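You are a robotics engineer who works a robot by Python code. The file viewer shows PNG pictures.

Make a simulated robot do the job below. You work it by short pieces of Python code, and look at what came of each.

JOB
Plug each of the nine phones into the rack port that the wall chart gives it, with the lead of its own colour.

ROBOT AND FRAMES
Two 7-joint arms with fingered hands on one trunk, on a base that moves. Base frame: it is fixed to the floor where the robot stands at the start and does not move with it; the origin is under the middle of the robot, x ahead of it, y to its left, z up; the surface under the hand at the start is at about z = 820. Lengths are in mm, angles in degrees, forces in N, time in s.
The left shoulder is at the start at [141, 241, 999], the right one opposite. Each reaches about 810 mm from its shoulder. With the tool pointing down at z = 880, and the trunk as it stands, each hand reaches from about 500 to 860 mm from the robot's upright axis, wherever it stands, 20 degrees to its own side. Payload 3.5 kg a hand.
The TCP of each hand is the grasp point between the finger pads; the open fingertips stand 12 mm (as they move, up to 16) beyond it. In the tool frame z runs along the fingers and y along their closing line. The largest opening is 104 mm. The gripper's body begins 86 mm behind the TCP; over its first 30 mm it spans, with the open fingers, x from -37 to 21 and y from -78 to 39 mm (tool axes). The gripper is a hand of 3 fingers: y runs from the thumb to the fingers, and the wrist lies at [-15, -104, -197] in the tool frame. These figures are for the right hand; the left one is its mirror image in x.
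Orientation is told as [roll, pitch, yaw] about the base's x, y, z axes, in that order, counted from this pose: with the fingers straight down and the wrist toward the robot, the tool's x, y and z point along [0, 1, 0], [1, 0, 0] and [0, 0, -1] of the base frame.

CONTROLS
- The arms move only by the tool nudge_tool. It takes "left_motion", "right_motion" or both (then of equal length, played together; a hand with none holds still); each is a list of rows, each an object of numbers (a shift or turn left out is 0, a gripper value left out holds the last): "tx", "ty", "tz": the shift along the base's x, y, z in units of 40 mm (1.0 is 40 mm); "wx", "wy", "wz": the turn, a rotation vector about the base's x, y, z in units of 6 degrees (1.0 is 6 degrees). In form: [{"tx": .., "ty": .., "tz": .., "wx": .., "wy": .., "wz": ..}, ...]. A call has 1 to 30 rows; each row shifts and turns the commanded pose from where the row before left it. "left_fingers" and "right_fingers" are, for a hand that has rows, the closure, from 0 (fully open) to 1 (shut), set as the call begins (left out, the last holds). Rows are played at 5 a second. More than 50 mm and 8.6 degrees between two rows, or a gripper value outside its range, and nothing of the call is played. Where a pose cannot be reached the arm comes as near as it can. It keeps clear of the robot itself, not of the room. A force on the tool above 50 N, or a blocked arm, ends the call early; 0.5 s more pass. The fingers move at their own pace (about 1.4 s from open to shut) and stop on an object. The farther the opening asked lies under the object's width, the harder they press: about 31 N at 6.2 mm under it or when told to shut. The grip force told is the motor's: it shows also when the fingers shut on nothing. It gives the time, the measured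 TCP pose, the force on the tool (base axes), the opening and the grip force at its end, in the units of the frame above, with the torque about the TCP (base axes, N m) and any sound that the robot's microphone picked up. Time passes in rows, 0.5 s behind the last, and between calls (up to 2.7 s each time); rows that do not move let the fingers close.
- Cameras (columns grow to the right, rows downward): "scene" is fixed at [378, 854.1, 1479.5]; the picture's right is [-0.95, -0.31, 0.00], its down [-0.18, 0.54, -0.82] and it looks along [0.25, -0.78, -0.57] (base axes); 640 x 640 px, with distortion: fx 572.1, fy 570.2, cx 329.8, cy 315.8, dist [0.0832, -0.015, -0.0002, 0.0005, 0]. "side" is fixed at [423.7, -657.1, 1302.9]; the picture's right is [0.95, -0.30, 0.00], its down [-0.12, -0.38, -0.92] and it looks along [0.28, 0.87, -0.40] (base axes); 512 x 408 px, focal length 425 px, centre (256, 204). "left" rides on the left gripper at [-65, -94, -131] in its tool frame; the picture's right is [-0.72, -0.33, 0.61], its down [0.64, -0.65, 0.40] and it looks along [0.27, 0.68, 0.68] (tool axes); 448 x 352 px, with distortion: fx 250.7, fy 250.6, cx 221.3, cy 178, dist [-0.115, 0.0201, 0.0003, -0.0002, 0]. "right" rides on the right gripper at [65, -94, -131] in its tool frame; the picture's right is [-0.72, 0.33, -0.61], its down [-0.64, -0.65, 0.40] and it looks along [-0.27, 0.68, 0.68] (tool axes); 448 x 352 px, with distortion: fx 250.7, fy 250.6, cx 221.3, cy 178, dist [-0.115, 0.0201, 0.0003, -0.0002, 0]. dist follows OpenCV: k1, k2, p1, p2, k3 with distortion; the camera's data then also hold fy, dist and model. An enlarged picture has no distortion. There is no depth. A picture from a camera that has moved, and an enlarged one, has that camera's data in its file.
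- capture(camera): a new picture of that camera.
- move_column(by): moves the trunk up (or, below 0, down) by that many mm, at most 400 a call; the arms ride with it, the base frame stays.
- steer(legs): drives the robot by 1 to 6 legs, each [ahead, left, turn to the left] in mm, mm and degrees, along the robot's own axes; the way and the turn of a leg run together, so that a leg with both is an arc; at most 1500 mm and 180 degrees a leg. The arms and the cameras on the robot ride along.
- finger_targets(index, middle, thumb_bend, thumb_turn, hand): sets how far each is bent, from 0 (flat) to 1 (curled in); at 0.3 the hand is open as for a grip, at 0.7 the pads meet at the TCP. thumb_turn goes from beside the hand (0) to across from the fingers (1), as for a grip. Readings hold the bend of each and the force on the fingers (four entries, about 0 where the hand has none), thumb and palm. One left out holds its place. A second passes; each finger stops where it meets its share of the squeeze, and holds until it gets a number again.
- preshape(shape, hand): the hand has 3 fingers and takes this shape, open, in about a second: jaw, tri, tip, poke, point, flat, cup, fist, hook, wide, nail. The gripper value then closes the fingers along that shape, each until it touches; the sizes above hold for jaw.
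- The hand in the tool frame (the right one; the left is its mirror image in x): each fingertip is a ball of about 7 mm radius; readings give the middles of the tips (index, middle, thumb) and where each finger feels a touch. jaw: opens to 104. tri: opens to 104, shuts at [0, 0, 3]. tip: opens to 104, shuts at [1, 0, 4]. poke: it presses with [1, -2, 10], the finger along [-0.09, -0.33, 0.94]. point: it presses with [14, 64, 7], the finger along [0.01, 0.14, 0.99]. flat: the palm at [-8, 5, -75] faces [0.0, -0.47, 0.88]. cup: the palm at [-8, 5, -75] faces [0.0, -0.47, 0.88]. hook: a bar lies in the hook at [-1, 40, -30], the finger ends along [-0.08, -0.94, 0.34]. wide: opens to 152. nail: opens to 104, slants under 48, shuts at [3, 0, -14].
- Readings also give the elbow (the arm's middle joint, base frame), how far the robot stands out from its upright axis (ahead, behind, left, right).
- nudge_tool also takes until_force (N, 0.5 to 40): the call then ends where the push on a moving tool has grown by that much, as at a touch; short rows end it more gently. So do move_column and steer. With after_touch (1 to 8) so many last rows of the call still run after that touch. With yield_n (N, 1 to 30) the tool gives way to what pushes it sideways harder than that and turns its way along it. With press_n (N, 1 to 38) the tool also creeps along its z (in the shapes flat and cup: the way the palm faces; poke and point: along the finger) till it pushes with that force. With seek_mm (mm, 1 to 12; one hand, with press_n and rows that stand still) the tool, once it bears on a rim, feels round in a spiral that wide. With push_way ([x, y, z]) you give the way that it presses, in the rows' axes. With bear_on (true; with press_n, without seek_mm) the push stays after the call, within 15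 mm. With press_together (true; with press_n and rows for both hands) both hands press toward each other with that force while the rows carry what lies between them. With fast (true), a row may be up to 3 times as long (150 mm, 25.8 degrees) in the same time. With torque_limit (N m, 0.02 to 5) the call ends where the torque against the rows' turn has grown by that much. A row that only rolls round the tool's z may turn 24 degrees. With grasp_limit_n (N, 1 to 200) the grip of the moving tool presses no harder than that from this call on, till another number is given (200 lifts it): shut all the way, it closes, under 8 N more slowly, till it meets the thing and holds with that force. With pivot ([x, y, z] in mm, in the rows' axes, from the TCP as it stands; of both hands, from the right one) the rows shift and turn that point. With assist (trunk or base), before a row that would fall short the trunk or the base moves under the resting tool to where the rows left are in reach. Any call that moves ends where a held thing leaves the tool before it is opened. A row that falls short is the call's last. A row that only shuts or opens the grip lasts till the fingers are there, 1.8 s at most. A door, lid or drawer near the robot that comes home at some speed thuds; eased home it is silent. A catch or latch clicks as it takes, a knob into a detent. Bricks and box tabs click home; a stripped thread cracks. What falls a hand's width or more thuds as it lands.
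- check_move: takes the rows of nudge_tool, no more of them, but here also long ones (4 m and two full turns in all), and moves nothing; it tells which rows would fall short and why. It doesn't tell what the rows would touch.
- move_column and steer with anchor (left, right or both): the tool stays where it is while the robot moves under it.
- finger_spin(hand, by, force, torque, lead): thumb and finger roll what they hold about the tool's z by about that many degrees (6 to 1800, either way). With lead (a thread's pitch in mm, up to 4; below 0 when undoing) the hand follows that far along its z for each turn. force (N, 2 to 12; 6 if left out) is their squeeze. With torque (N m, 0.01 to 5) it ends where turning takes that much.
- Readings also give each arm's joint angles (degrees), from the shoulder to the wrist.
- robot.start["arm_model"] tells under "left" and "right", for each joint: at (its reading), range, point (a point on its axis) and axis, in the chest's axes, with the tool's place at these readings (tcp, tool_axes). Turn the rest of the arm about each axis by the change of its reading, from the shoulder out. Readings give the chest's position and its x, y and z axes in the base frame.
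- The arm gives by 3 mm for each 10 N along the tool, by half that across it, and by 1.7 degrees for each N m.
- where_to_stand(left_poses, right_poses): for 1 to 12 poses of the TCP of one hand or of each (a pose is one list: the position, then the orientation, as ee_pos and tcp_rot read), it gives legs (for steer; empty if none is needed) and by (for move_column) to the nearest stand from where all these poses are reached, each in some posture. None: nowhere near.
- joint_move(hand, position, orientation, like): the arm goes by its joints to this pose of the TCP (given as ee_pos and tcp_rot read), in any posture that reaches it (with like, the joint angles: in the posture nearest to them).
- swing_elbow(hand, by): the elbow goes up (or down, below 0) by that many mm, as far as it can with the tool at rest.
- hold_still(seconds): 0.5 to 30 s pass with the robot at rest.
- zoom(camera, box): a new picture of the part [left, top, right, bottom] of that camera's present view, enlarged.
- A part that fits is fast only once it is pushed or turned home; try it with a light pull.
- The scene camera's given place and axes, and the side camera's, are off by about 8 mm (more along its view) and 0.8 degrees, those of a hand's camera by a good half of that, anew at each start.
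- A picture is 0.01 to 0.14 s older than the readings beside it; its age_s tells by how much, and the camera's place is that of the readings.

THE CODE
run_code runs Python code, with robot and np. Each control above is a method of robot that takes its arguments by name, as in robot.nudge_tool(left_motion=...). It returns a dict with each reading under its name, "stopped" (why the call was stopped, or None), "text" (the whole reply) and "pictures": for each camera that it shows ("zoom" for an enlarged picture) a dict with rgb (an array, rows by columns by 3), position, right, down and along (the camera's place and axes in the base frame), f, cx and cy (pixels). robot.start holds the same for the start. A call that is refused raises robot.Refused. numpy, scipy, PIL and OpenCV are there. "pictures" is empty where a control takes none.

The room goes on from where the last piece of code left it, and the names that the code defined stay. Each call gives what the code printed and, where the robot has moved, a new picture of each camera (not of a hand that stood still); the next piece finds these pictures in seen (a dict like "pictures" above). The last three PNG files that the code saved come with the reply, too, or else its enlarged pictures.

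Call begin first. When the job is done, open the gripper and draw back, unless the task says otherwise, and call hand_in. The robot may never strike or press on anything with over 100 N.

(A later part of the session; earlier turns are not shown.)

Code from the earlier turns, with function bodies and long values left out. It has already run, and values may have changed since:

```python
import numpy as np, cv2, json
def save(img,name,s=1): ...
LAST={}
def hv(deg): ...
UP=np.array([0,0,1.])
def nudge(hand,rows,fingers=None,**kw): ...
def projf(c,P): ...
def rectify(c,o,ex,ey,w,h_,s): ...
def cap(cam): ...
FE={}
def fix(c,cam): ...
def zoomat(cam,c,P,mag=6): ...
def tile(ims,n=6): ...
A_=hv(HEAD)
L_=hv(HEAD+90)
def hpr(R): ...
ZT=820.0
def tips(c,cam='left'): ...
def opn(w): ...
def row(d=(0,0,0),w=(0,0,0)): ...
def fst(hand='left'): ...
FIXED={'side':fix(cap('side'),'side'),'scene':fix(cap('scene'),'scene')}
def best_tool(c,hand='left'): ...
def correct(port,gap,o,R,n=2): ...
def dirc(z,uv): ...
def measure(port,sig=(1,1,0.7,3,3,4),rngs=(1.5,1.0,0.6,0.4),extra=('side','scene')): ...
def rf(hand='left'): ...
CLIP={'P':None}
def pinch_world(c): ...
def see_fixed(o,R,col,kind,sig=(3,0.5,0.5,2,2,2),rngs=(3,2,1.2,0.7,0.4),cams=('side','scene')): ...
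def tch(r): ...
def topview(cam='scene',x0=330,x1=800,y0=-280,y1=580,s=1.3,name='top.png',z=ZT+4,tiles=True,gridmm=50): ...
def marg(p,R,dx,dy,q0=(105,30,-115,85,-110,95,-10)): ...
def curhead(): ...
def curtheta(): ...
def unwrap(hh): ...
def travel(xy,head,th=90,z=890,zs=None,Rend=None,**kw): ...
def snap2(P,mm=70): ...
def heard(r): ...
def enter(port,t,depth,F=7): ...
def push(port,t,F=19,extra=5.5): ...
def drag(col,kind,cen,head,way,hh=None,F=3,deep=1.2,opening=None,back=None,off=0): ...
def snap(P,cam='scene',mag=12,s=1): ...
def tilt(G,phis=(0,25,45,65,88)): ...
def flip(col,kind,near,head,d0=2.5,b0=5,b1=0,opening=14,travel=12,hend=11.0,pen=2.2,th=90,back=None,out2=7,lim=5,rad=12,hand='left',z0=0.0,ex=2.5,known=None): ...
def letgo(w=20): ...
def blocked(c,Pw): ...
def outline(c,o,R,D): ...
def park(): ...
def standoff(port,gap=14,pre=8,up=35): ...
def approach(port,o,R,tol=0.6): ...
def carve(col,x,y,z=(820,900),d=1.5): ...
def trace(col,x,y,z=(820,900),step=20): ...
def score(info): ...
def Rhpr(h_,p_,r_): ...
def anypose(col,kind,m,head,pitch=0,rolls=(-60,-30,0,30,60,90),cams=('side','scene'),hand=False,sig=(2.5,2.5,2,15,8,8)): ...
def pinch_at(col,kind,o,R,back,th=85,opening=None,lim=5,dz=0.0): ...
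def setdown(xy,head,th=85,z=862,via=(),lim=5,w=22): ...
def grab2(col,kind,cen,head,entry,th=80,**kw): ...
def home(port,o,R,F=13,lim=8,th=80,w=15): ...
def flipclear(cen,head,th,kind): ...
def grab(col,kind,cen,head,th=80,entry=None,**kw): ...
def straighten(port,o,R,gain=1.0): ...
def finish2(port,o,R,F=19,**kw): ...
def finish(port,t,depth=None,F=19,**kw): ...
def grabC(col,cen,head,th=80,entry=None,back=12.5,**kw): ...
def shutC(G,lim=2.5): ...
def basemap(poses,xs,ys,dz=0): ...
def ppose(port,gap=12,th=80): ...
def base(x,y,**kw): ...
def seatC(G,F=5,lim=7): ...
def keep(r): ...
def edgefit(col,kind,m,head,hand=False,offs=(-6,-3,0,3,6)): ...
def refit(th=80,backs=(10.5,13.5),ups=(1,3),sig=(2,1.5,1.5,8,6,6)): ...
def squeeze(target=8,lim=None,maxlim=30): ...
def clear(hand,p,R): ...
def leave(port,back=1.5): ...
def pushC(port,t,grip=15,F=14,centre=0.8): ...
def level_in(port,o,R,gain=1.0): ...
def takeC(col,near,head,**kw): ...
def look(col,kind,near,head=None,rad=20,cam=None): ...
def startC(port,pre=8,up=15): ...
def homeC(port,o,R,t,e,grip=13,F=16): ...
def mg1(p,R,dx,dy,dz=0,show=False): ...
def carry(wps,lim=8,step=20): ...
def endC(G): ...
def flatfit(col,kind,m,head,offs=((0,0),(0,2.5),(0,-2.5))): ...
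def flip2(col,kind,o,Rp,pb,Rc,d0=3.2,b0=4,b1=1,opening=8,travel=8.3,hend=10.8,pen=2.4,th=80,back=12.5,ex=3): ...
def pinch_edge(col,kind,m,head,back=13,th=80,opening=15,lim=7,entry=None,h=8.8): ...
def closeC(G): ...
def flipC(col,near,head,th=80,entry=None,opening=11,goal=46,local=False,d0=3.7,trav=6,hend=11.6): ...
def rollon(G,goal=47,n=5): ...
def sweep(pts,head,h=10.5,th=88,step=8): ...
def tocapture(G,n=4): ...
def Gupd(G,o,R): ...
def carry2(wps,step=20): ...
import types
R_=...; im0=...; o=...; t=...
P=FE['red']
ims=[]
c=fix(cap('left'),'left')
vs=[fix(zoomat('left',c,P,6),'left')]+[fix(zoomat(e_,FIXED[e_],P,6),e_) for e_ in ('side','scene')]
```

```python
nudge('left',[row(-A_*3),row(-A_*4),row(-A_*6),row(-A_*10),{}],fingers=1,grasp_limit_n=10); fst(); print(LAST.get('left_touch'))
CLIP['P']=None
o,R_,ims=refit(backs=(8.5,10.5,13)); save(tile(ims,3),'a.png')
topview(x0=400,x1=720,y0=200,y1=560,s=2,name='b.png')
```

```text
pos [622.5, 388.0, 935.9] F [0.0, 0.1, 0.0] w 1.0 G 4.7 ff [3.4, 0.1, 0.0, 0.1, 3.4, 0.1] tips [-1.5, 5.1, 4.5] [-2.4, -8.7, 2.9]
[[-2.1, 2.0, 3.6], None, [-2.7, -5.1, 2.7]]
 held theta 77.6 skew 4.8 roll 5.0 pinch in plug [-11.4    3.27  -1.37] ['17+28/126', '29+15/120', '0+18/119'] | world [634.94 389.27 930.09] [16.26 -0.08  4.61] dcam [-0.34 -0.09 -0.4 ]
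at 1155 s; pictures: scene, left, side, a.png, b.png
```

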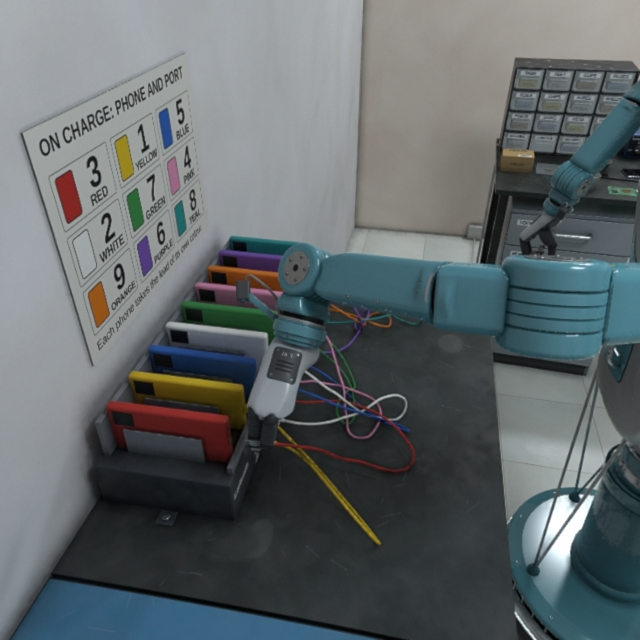

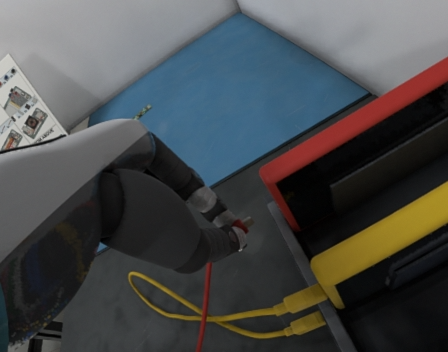

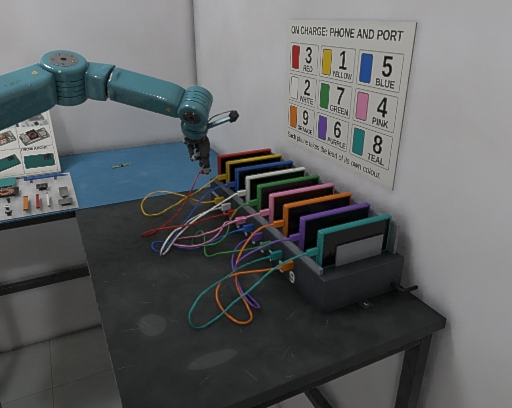

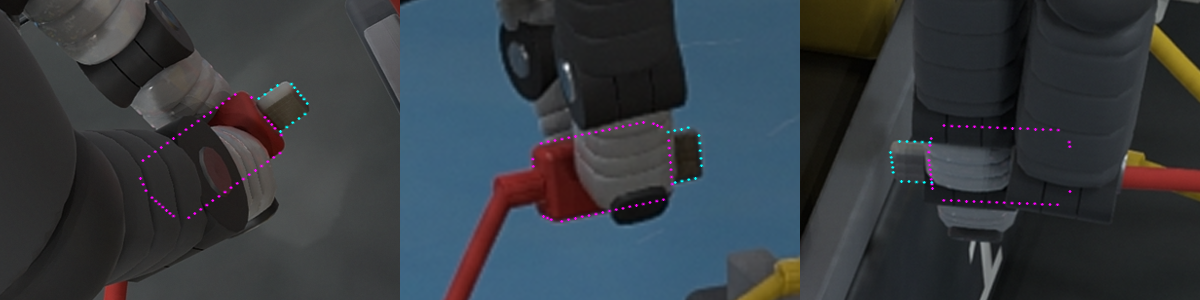

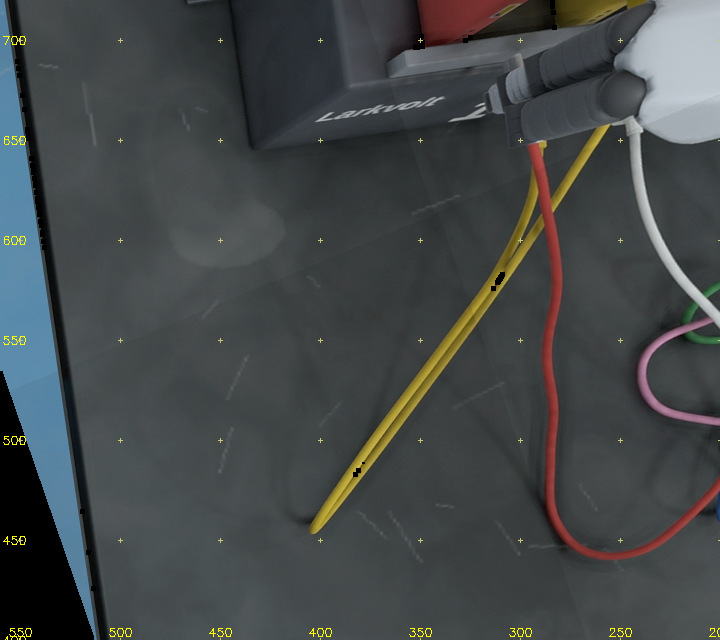

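```python
nudge('left',[{}]*1,fingers=1,grasp_limit_n=13)
carry2([(575,365,955,8,80),(525,318,935,3,80),(505,308,880,0,80),(503,308,846,0,80)],step=15); fst()
o,R_,ims=refit(backs=(8.5,10.5,13)); save(tile(ims,3),'a.png')
```

```text
pos [502.2, 308.5, 845.1] F [0.2, 0.4, 0.7] w 1.6 G 5.8 ff [5.1, 0.1, 0.0, 0.1, 5.0, 0.0] tips [-1.2, 5.3, 3.1] [1.3, -8.3, 2.1]
 held theta 78.3 skew -8.9 roll 3.8 pinch in plug [-10.37   2.4   -1.5 ] ['14+24/127', '27+23/126', '5+20/118'] | world [513.22 304.58 839.16] [-9.15 -1.63  4.14] dcam [-0.05 -0.62 -0.48]
at 1159 s; pictures: scene, left, side, a.png
```

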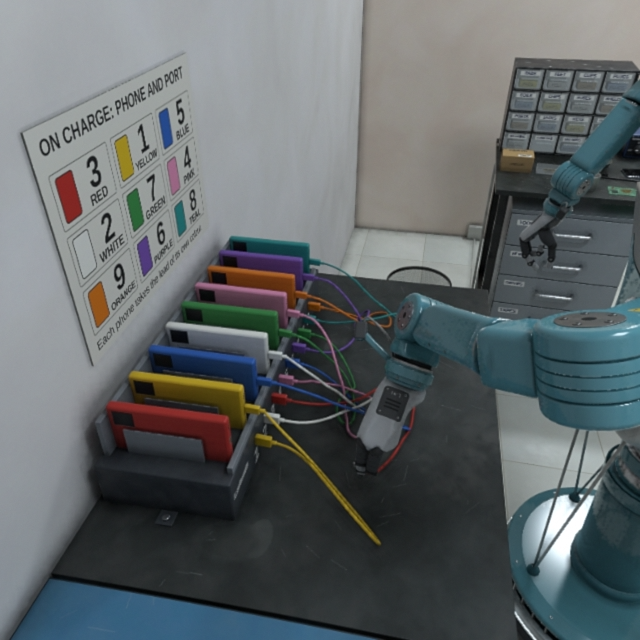

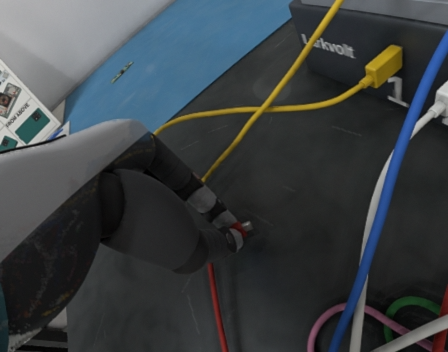

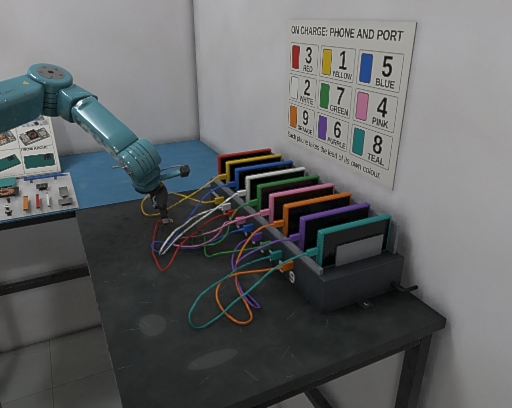

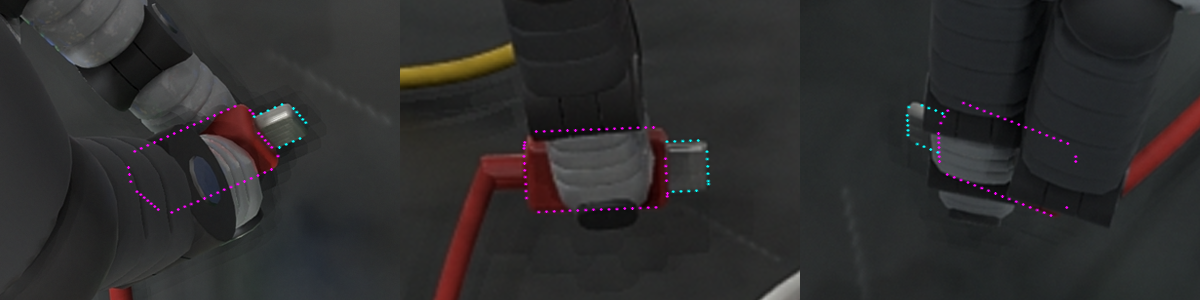

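```python
nudge('left',[row(-UP*4),row(-UP*4),row(-UP*2)],fingers=1,grasp_limit_n=6)
keep(robot.nudge_tool(left_motion=[row(-UP*1)]*4,until_force=2.5)); fst()
nudge('left',[{}]*3,fingers=opn(11.5)); fst()
m=o-R_[:,0]*11; m[2]=826
o,R_,ims=anypose('red','C',m,-7,rolls=(60,90,120),hand=True); save(tile(ims,3),'a.png')
c=fix(cap('left'),'left'); pb,Rc,pc=best_tool(c); T=tips(c); print([ (R_.T@(x-o)) for x in T], R_.T@(pb+Rc@np.array([0,-0.8,3.7])-o))
```

```text
pos [503.3, 308.6, 831.3] F [-0.3, 0.1, 1.4] w 0.7 G 3.2 ff [2.5, 0.0, 0.0, 0.0, 2.8, 0.0] tips [-1.9, 6.5, 4.6] [-1.5, -8.8, 1.4]
  pos [503.2, 308.6, 831.2] F [-0.2, -0.3, 0.5] w 12.4 G 2.6 ff [0.1, 0.0, 0.0, 0.0, 0.5, 0.0] tips [-1.3, 11.4, 4.2] [-0.4, -14.2, 2.4]
  pose red C mid [503.06 306.9  826.01] [-4.76  0.94 82.21] ['42+25/127', '25+16/133', '0+16/117'] dcam [-0.46 -1.08 -0.82]
[array([ -9.66,   5.32, -12.76]), array([-27.19,  55.37,  11.75]), array([-8.82,  3.49, 12.84])] [-10.16   2.8   -0.65]
at 1163 s; pictures: scene, left, side, a.png
```

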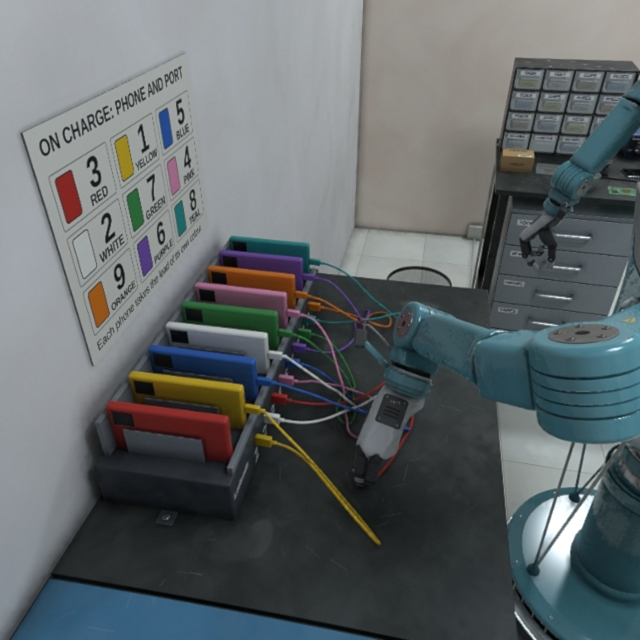

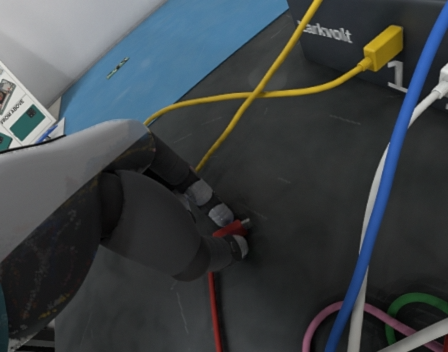

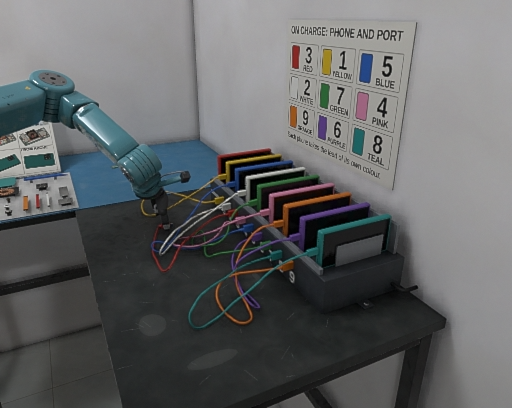

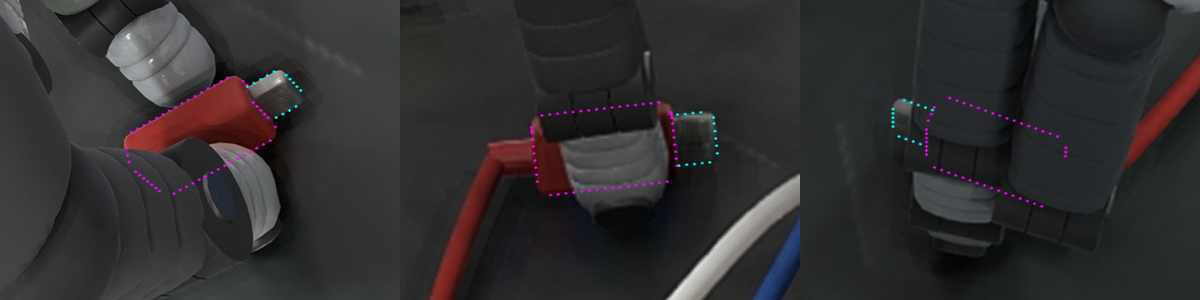

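```python
a=hv(hpr(R_)[0]); u=-np.cross(UP,a)
nudge('left',[row(-a*1.8,(0,0,-2)),row(-a*1.7-UP*0.7,(0,0,-2)),{}]); fst()
nudge('left',[row(-UP*0.4),{},{}],fingers=1,grasp_limit_n=2.5); fst(); print(LAST.get('left_touch'))
keep(robot.nudge_tool(left_motion=[row(-UP*0.7)]*2,until_force=3)); fst()
nudge('left',[{}]*2,fingers=1,grasp_limit_n=7); fst(); print(LAST.get('left_touch'))
o,R_,ims=refit(); save(tile(ims,3),'a.png')
```

```text
STOPPED: stopped in row 2 (left hand): the held thing left the tool; the commanded pose is now the measured one
  pos [503.2, 308.8, 831.5] F [-0.7, 0.6, 1.6] w 11.3 G 0.1 ff [0.1, 0.0, 0.0, 0.0, 2.0, 0.1] tips [0.0, 13.1, 4.2] [-0.4, -14.2, 2.4]
  pos [503.2, 308.3, 831.7] F [-0.1, -1.4, 1.1] w 2.8 G 3.1 ff [2.5, 0.0, 0.1, 0.0, 4.1, 0.0] tips [-0.7, 8.5, 3.9] [0.1, -9.7, 3.3]
[[-0.9, 3.2, 3.9], None, [1.6, -6.7, 6.7]]
  pos [502.9, 308.4, 831.2] F [-0.8, 0.2, 1.3] w 4.9 G 2.5 ff [3.0, 0.1, 0.0, 0.0, 3.1, 0.0] tips [-0.7, 8.5, 3.9] [0.1, -9.7, 3.3]
  pos [502.9, 308.3, 831.6] F [0.3, -0.8, 1.6] w 2.5 G 2.7 ff [3.2, 0.1, 0.1, 0.0, 4.5, 0.0] tips [-0.7, 8.5, 3.9] [-0.3, -9.0, 2.6]
[[-1.5, 4.4, 4.4], None, [1.3, -5.1, 6.0]]
 held theta 80.9 skew -3.9 roll 4.6 pinch in plug [-10.03   2.84   1.02] ['20+25/127', '24+16/133', '0+20/118'] | world [513.34 307.53 826.63] [-4.17  0.88  4.66] dcam [-0.54 -0.97 -0.84]
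at 1168 s; pictures: scene, left, side, a.png
```

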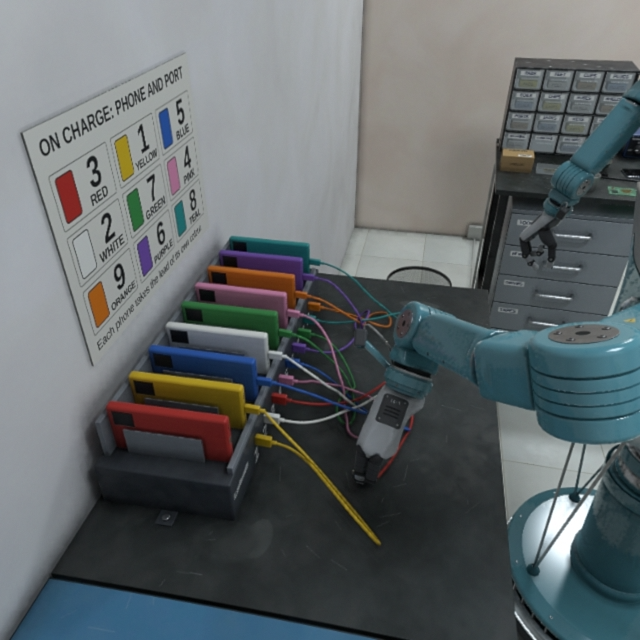

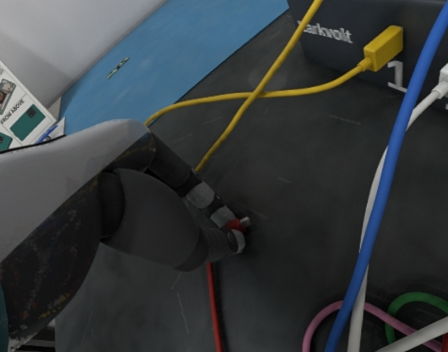

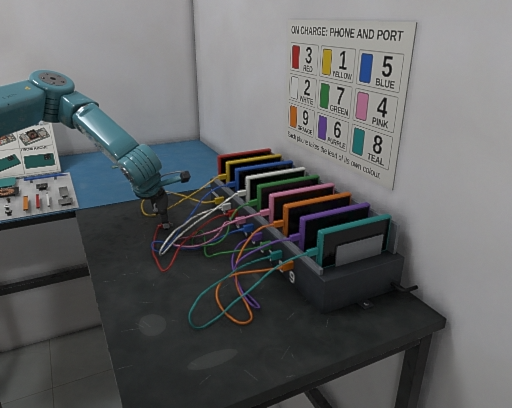

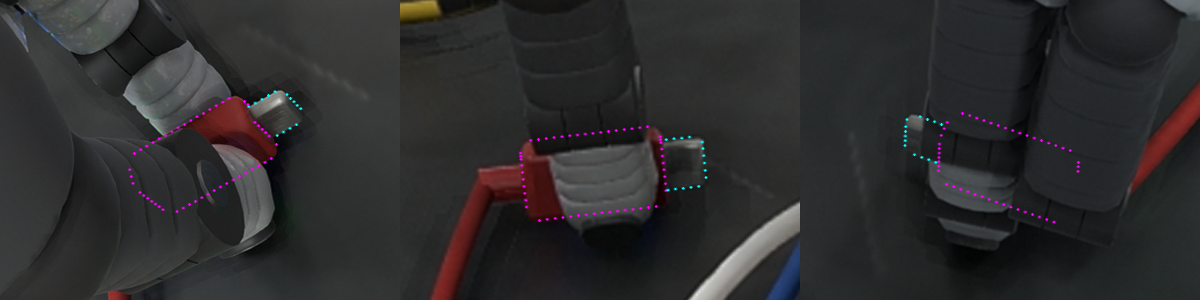

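```python
def tipz():
    c=fix(cap('left'),'left'); T=tips(c); return np.round([T[0][2]-ZT,T[2][2]-ZT],1)
nudge('left',[row(UP*0.7),{},{},{}],fingers=opn(11.5)); fst()
nudge('left',[{}]*2); fst()
nudge('left',[row(-a*1.8,np.array([0,0,-2])-a*1.5),row(-a*1.7,np.array([0,0,-2])-a*1.5),{}]); fst(); print(tipz())
m=o-R_[:,0]*11; m[2]=826
o,R_,ims=anypose('red','C',m,-5,rolls=(60,90,120),hand=True); save(tile(ims,3),'a.png')
c=fix(cap('left'),'left'); pb,Rc,pc=best_tool(c); T=tips(c); print([ (R_.T@(x-o)) for x in T], R_.T@(pb+Rc@np.array([0,-0.8,3.7])-o),curhead())
```

```text
pos [502.9, 308.4, 831.7] F [0.4, 0.4, 0.3] w 11.0 G 0.1 ff [0.0, 0.1, 0.0, 0.0, 0.3, 0.1] tips [-0.8, 13.0, 3.8] [0.3, -14.0, 2.9]
  pos [502.9, 308.4, 831.7] F [-0.5, -0.2, 0.1] w 11.0 G 0.0 ff [0.1, 0.0, 0.1, 0.1, 0.4, 0.0] tips [-0.8, 13.0, 3.8] [0.3, -14.0, 2.9]
  pos [499.4, 309.5, 833.0] F [-0.5, 0.7, 0.4] w 11.0 G 0.0 ff [0.7, 0.1, 0.1, 0.1, 0.0, 0.0] tips [-0.8, 13.0, 3.8] [0.3, -14.0, 2.9]
[ 9.1 11.3]
  pose red C mid [501.81 308.56 826.41] [-2.52 -0.56 81.98] ['53+25/126', '26+15/133', '0+11/117'] dcam [ 0.24 -1.31 -0.64]
[array([-12.12,   4.66, -13.62]), array([-32.18,  59.36,   6.23]), array([-14.24,   3.07,  13.28])] [-13.12   3.19   0.35] -4.299999999999997
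at 1170 s; pictures: scene, left, side, a.png
```

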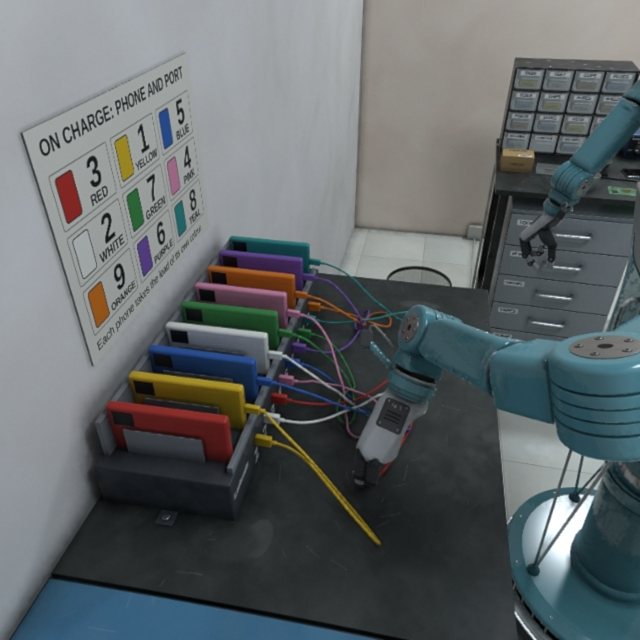

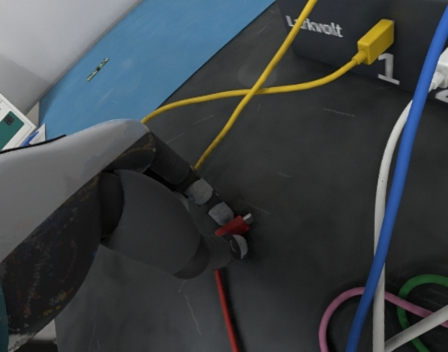

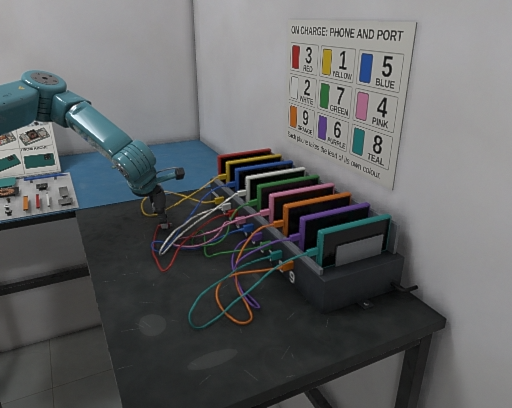

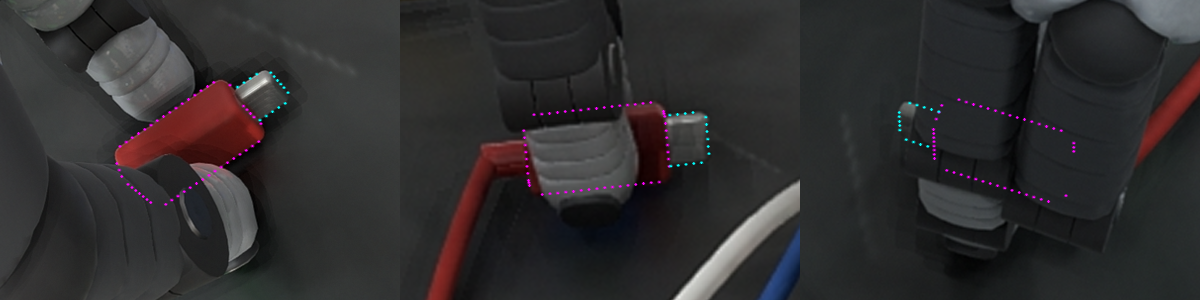

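```python
nudge('left',[row(-UP*0.8),row(-UP*0.8),{}]); fst(); print(tipz())
nudge('left',[{}]*3,fingers=1,grasp_limit_n=7); fst(); print(LAST.get('left_touch'),tipz())
nudge('left',[{}]*3); fst()
o,R_,ims=refit(); save(tile(ims,3),'a.png')
```

```text
pos [499.6, 309.7, 832.8] F [0.4, 0.7, 3.4] w 10.8 G 0.1 ff [3.8, 0.0, 0.0, 0.0, 0.1, 0.0] tips [-0.8, 13.0, 3.8] [0.3, -14.0, 2.9]
[ 8.9 11. ]
  pos [499.1, 309.4, 832.2] F [0.3, 1.2, 3.4] w 2.6 G 7.0 ff [9.6, 0.0, 0.0, 0.0, 6.5, 0.0] tips [-1.7, 8.1, 4.3] [0.0, -10.4, 3.0]
[[1.6, 4.8, 4.7], None, [0.0, -4.2, 2.6]] [7.8 9.8]
  pos [499.1, 309.4, 832.2] F [0.0, 0.5, 1.9] w 2.6 G 7.0 ff [9.7, 0.0, 0.0, 0.0, 6.5, 0.0] tips [-1.7, 8.1, 4.3] [0.0, -10.4, 3.0]
 held theta 80.3 skew -3.0 roll 4.5 pinch in plug [-12.57   2.21  -0.53] ['22+23/127', '22+14/126', '0+14/117'] | world [512.44 306.23 826.45] [-7.24  0.36  7.7 ] dcam [ 0.1  -0.21 -0.01]
at 1173 s; pictures: scene, left, side, a.png
```

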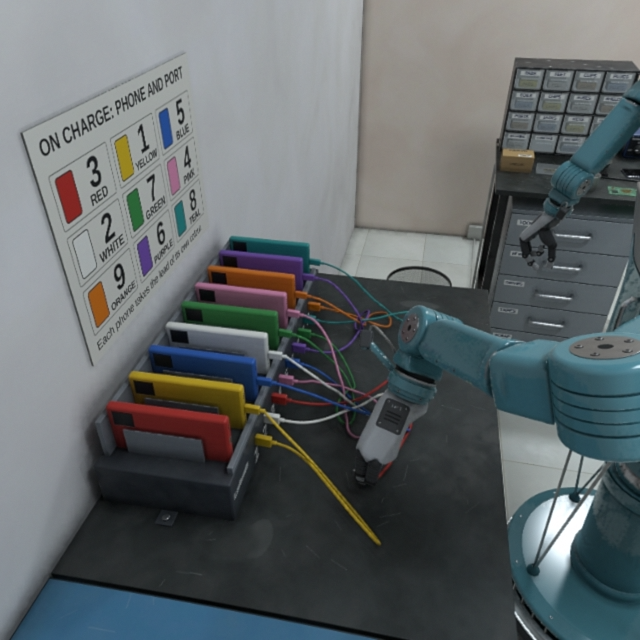

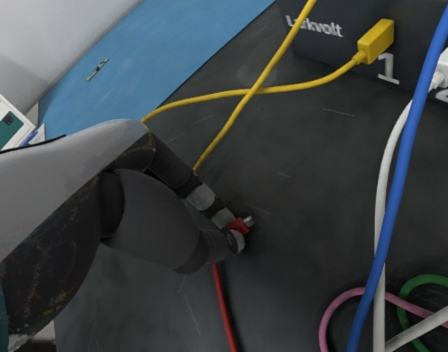

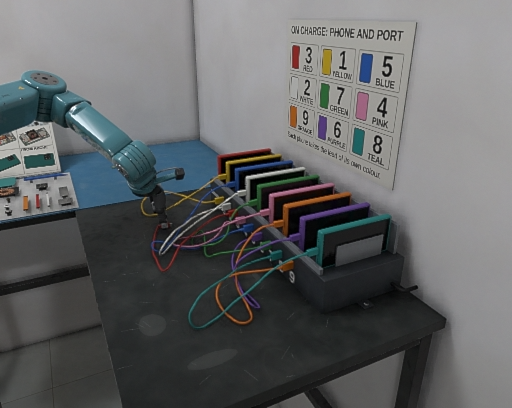

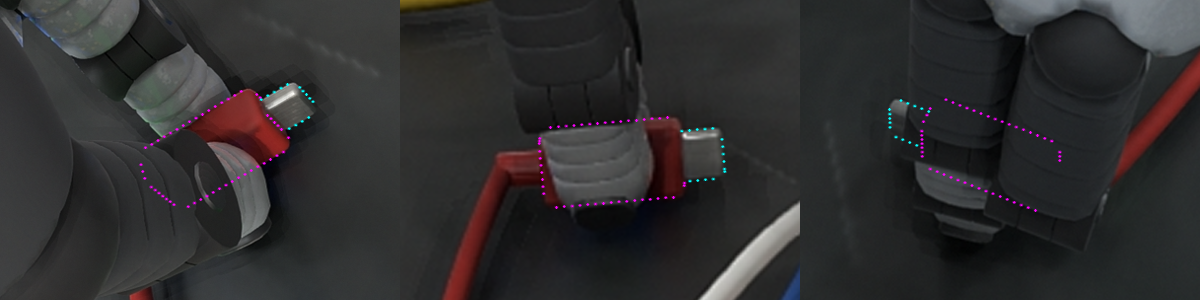

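```python
nudge('left',[row(UP*3),row(UP*6),row(UP*8),{}]); fst()
carry([(505,312,900,0,80),(535,345,965,5,80),(585,388,968,12,80)],lim=8); fst()
o,R_,ims=refit(); save(tile(ims,3),'a.png')
def portview(P,name='b.png'):
    ims=[]
    for e_ in ('side','scene'):
        v=fix(zoomat(e_,FIXED[e_],P,6),e_)
        im=rectify(v,P,-L_,-UP,24,24,20); im=np.clip(255*(im/255.)**0.6,0,255).astype(np.uint8)
        cv2.rectangle(im,(240-int(1.3*20),240-int(4.2*20)),(240+int(1.3*20),240+int(4.2*20)),(0,255,0),1); ims.append(im)
    save(np.hstack(ims),name)
portview(FE['red'])
```

```text
pos [499.6, 308.9, 848.1] F [0.3, -0.3, 0.1] w 0.8 G 3.3 ff [3.2, 0.0, 0.0, 0.0, 3.3, 0.0] tips [-1.2, 8.3, 5.2] [-1.5, -10.3, 3.2]
  pos [584.2, 388.3, 968.2] F [0.0, 0.0, 0.5] w 2.9 G 3.6 ff [3.5, 0.0, 0.0, 0.0, 3.5, 0.0] tips [-1.1, 8.3, 4.0] [-0.4, -9.5, 3.3]
 held theta 79.9 skew 1.3 roll 2.5 pinch in plug [-12.83   2.75  -0.55] ['25+23/127', '24+17/120', '3+28/119'] | world [598.74 389.63 961.23] [13.3  -0.24  2.53] dcam [0.04 0.33 0.02]
at 1177 s; pictures: scene, left, side, a.png, b.png
```

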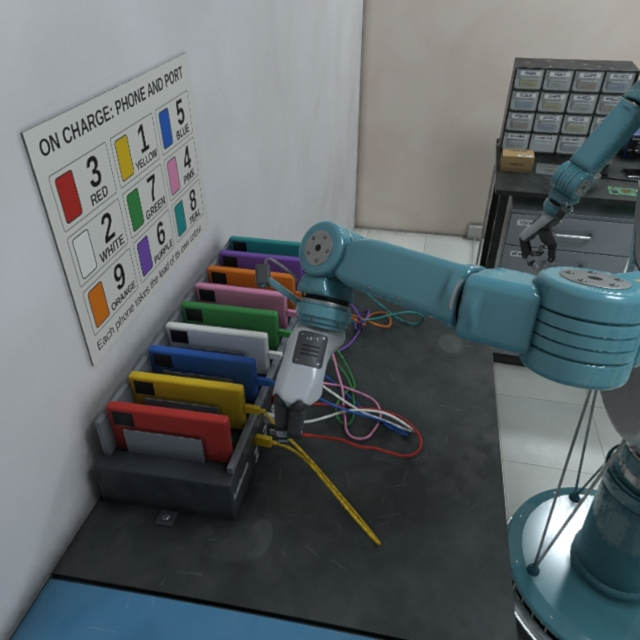

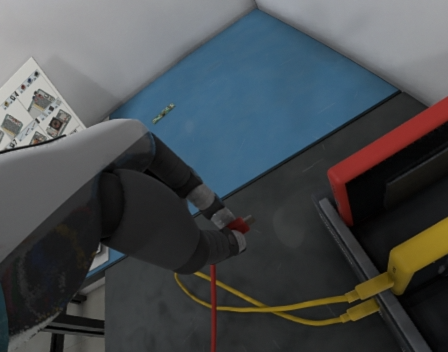

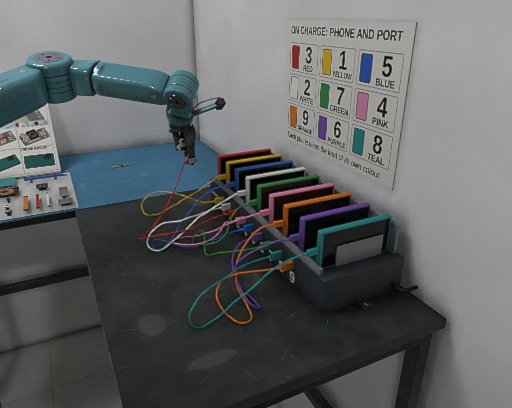

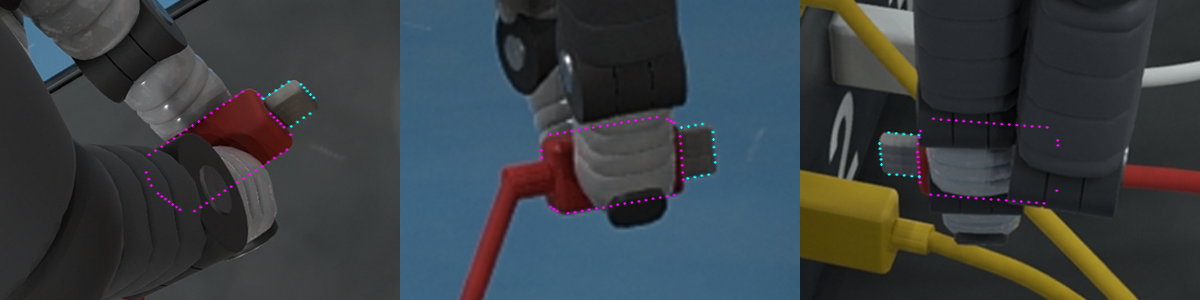

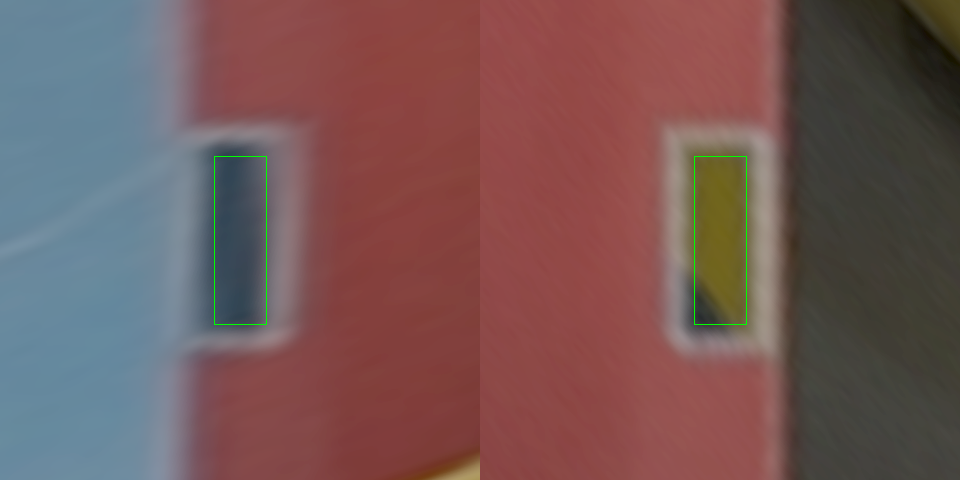

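```python
nudge('left',[{}]*2,fingers=1,grasp_limit_n=11); fst()
o,R_,ims,t,e=standoff('red',gap=10,pre=8,up=15)
o,R_,im0,t,e=approach('red',o,R_,tol=0.6); fst()
def tipview(port,o,R,name='b.png',S=30):
    P=FE[port]; ims=[]
    for e_ in ('side','scene'):
        v=fix(zoomat(e_,FIXED[e_],P,6),e_)
        im=rectify(v,P-A_*3,A_,-UP,18,18,S); im=np.ascontiguousarray(np.clip(255*(im/255.)**0.6,0,255).astype(np.uint8)); n=im.shape[0]//2
        for k in range(-9,7): cv2.line(im,(n+(k+3)*S,0),(n+(k+3)*S,14 if k else 40),(0,255,0),1); cv2.line(im,(n+(k+3)*S,n-3),(n+(k+3)*S,n+3),(0,255,0),1)
        ims.append(im)
    save(np.hstack(ims),name)
save(tile(im0,3),'a.png'); tipview('red',o,R_)
```

```text
pos [584.0, 388.2, 968.4] F [-0.5, -0.5, -0.6] w 2.8 G 5.4 ff [4.5, 0.0, 0.0, 0.0, 4.4, 0.0] tips [-1.1, 8.3, 4.0] [-0.4, -9.5, 3.3]
 held theta 80.7 skew 0.1 roll 2.1 pinch in plug [-12.91   2.6   -0.48] ['27+19/127', '21+13/120', '9+27/119'] | world [598.51 389.6  961.48] [11.99  0.76  2.03] dcam [ 0.05 -0.11 -0.01]
 end clearance (7.7, 'thumb', 'ph red')
 held theta 77.9 skew 1.9 roll 3.0 pinch in plug [-12.91   3.07  -0.14] ['21+21/127', '23+9/119', '6+13/117'] | world [645.84 389.97 927.73] [10.35 -2.66  1.01] dcam [-0.36  0.63  0.46]
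  >> tip vs port (in,left,up) [-8.95 -0.55 -1.98] turn (roll,pitch down,yaw) [-1.06  2.64  2.2 ]
 held theta 77.9 skew 1.6 roll 2.9 pinch in plug [-13.05   2.86  -0.23] ['20+26/127', '24+9/119', '5+16/117'] | world [649.01 392.16 929.73] [ 7.8  -0.21 -0.25] dcam [ 0.41 -0.08  0.34]
  >> tip vs port (in,left,up) [-5.49  0.87  0.29] turn (roll,pitch down,yaw) [ 0.26  0.21 -0.37]
 held theta 78.1 skew 1.5 roll 2.9 pinch in plug [-13.36   2.91  -0.18] ['25+16/127', '19+11/119', '6+17/117'] | world [652.77 391.34 929.26] [ 8.16  0.12 -0.25] dcam [0.43 0.15 0.05]
  >> tip vs port (in,left,up) [-1.88 -0.43 -0.14] turn (roll,pitch down,yaw) [ 0.25 -0.12 -0.01]
  pos [639.9, 389.4, 935.8] F [-0.4, -0.3, -0.2] w 2.8 G 5.3 ff [4.5, 0.0, 0.0, 0.0, 4.6, 0.0] tips [-1.1, 8.3, 4.0] [-0.4, -9.5, 3.3]
at 1181 s; pictures: scene, left, side, a.png, b.png
```

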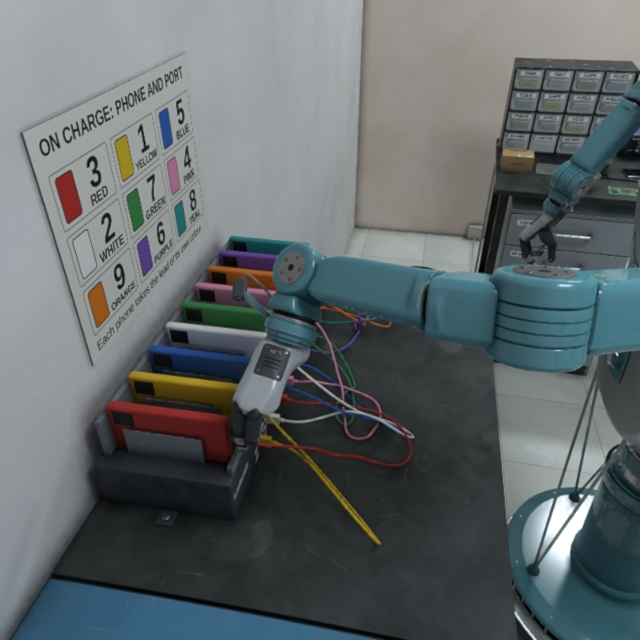

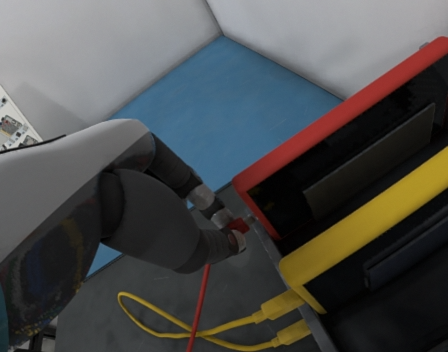

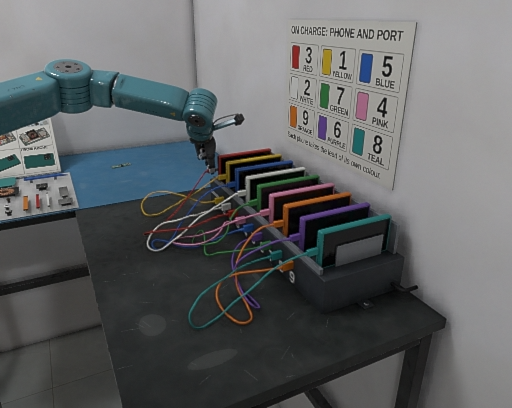

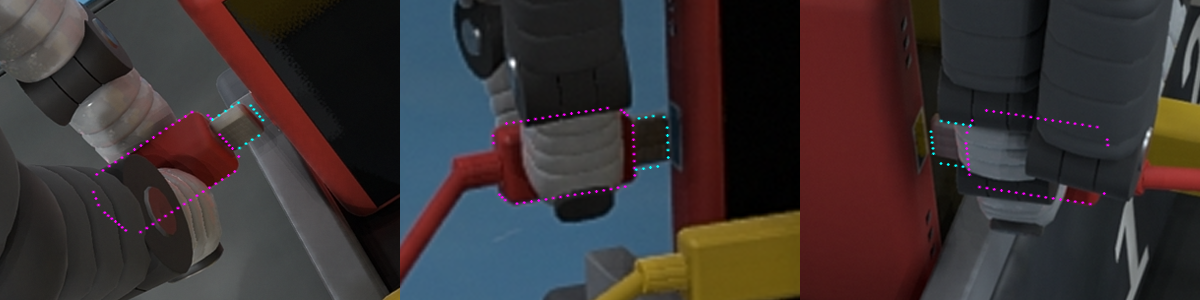

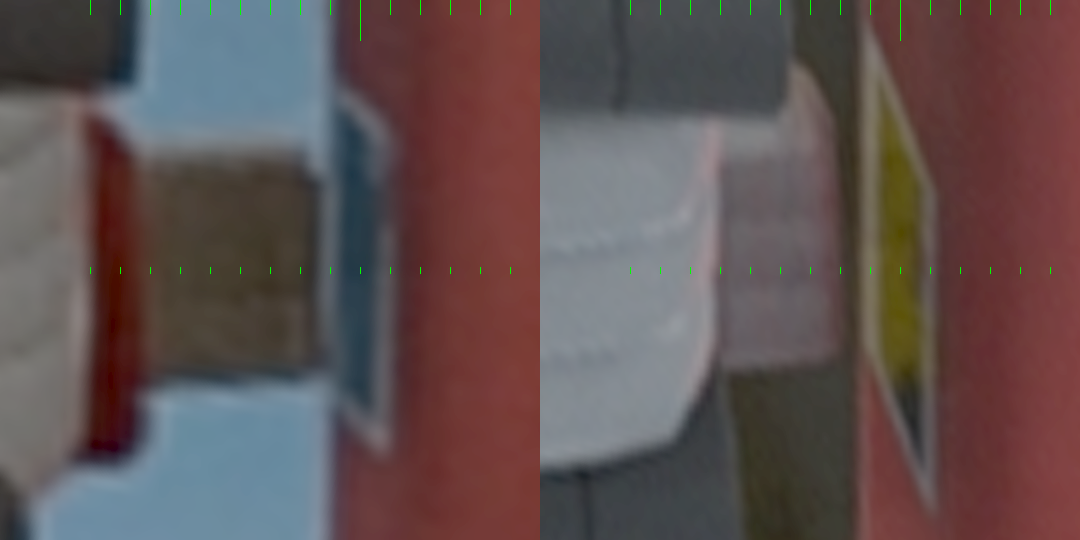

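```python
nudge('left',[row(L_*1.0-UP*0.2+A_*0.6),{},{}]); fst()
o,R_,im0,t,e=measure('red',sig=(0.7,0.7,0.5,1.2,1.2,1.2)); save(tile(im0,3),'a.png'); tipview('red',o,R_)
```

```text
pos [639.4, 390.2, 934.2] F [-0.6, -1.4, -0.9] w 2.8 G 5.3 ff [4.5, 0.0, 0.0, 0.0, 4.6, 0.1] tips [-1.1, 8.3, 4.0] [-0.4, -9.5, 3.3]
 held theta 78.5 skew 2.0 roll 2.6 pinch in plug [-13.41   2.8   -0.44] ['26+18/127', '26+15/119', '5+14/117'] | world [653.04 392.73 929.36] [ 8.73  0.57 -0.48] dcam [0.83 0.07 0.41]
  >> tip vs port (in,left,up) [-1.42  0.98  0.01] turn (roll,pitch down,yaw) [ 0.49 -0.57  0.56]
at 1182 s; pictures: scene, side, a.png, b.png
```

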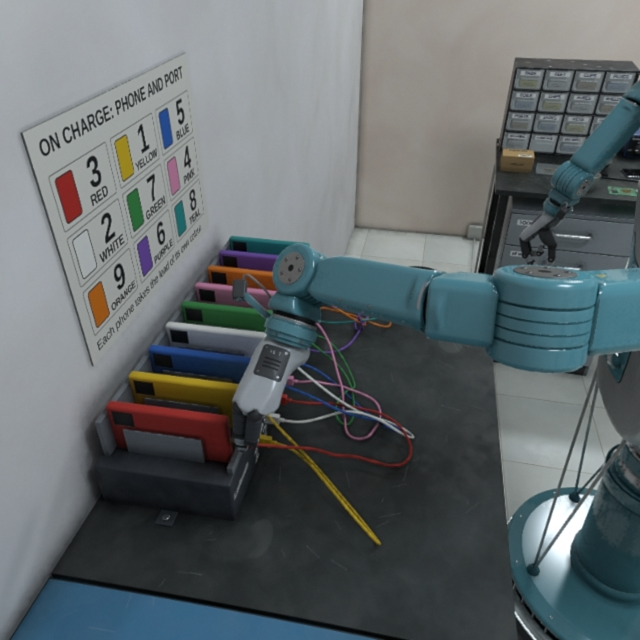

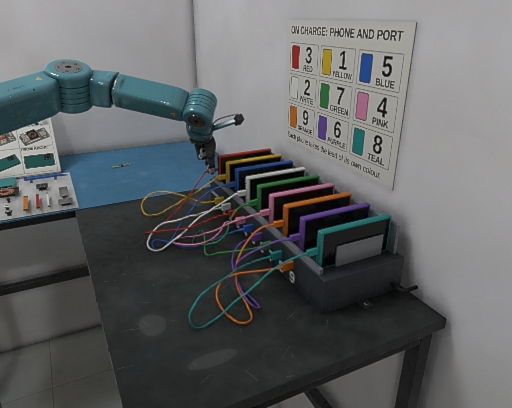

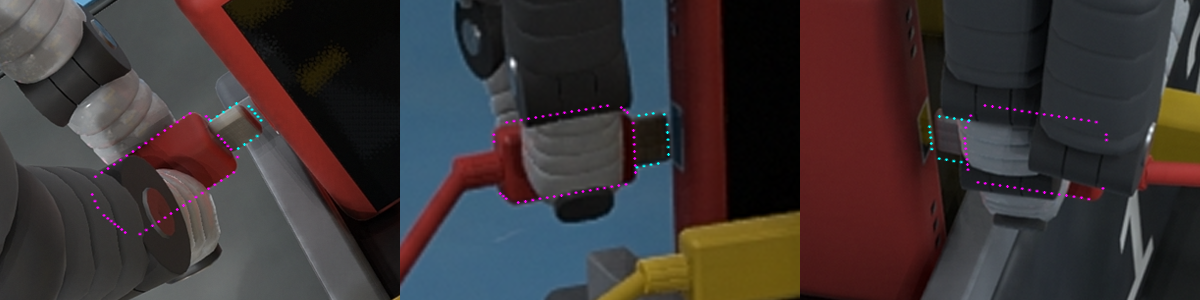

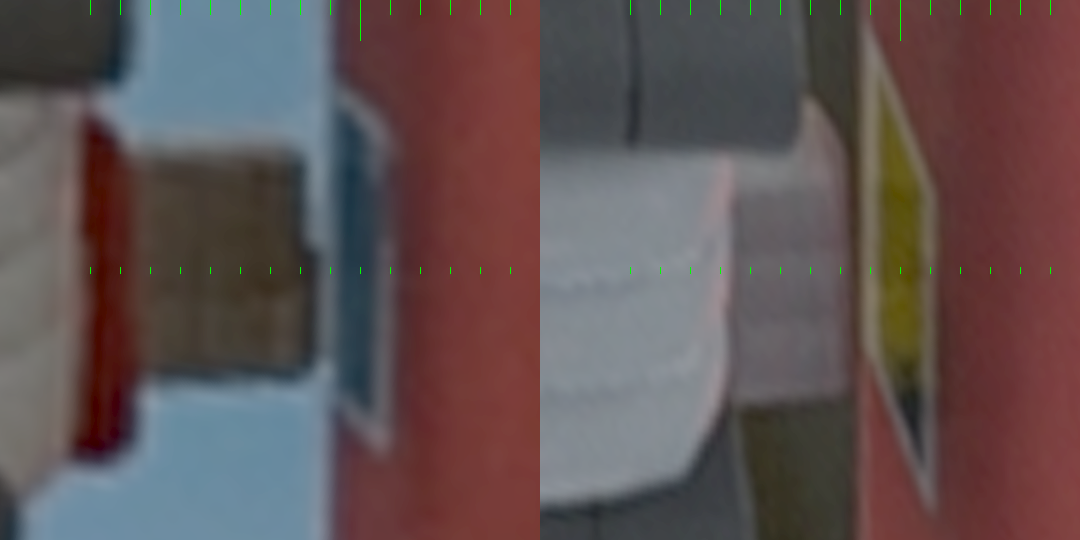

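```python
CLIP['P']=FE['red']
r=keep(robot.nudge_tool(left_motion=[row(L_*0.3-UP*0.2)]+[row(A_*0.7)]*6,until_force=2.5)); print(rf(),r['stopped']); fst()
keep(robot.hold_still(seconds=1.0)); print(rf()); fst()
o,R_,im0,t,e=measure('red',sig=(2,1,0.7,4,4,4),rngs=(3,2,1.5,1,0.6,0.4)); save(tile(im0,3),'a.png'); tipview('red',o,R_)
```

```text
[-1.7   0.14 -0.3 ] stopped in row 7 (left hand): the force on the tool changed by as much as was asked; the commanded pose now lies on the row's line, as far along as the tool got
  pos [642.6, 391.5, 935.6] F [-1.7, -0.1, -0.3] w 3.4 G 8.2 ff [7.8, 0.0, 0.1, 0.0, 7.7, 0.1] tips [-1.1, 8.3, 4.0] [-0.3, -8.7, 1.2]
[-2.4  -0.56  0.  ]
  pos [642.5, 391.4, 935.7] F [-2.3, -0.9, 0.0] w 2.4 G 5.0 ff [4.7, 0.1, 0.0, 0.0, 5.1, 0.0] tips [-1.2, 8.5, 4.4] [-0.9, -9.3, 2.6]
 held theta 78.0 skew 0.2 roll 1.9 pinch in plug [-12.91   2.48  -0.07] ['24+14/112', '22+3/106', '8+5/103'] | world [655.43 393.82 929.15] [ 6.8  -0.06 -1.25] dcam [0.13 0.44 0.2 ]
  >> tip vs port (in,left,up) [ 1.1   1.49 -0.27] turn (roll,pitch down,yaw) [ 1.25  0.04 -1.37]
at 1185 s; pictures: scene, left, side, a.png, b.png
```

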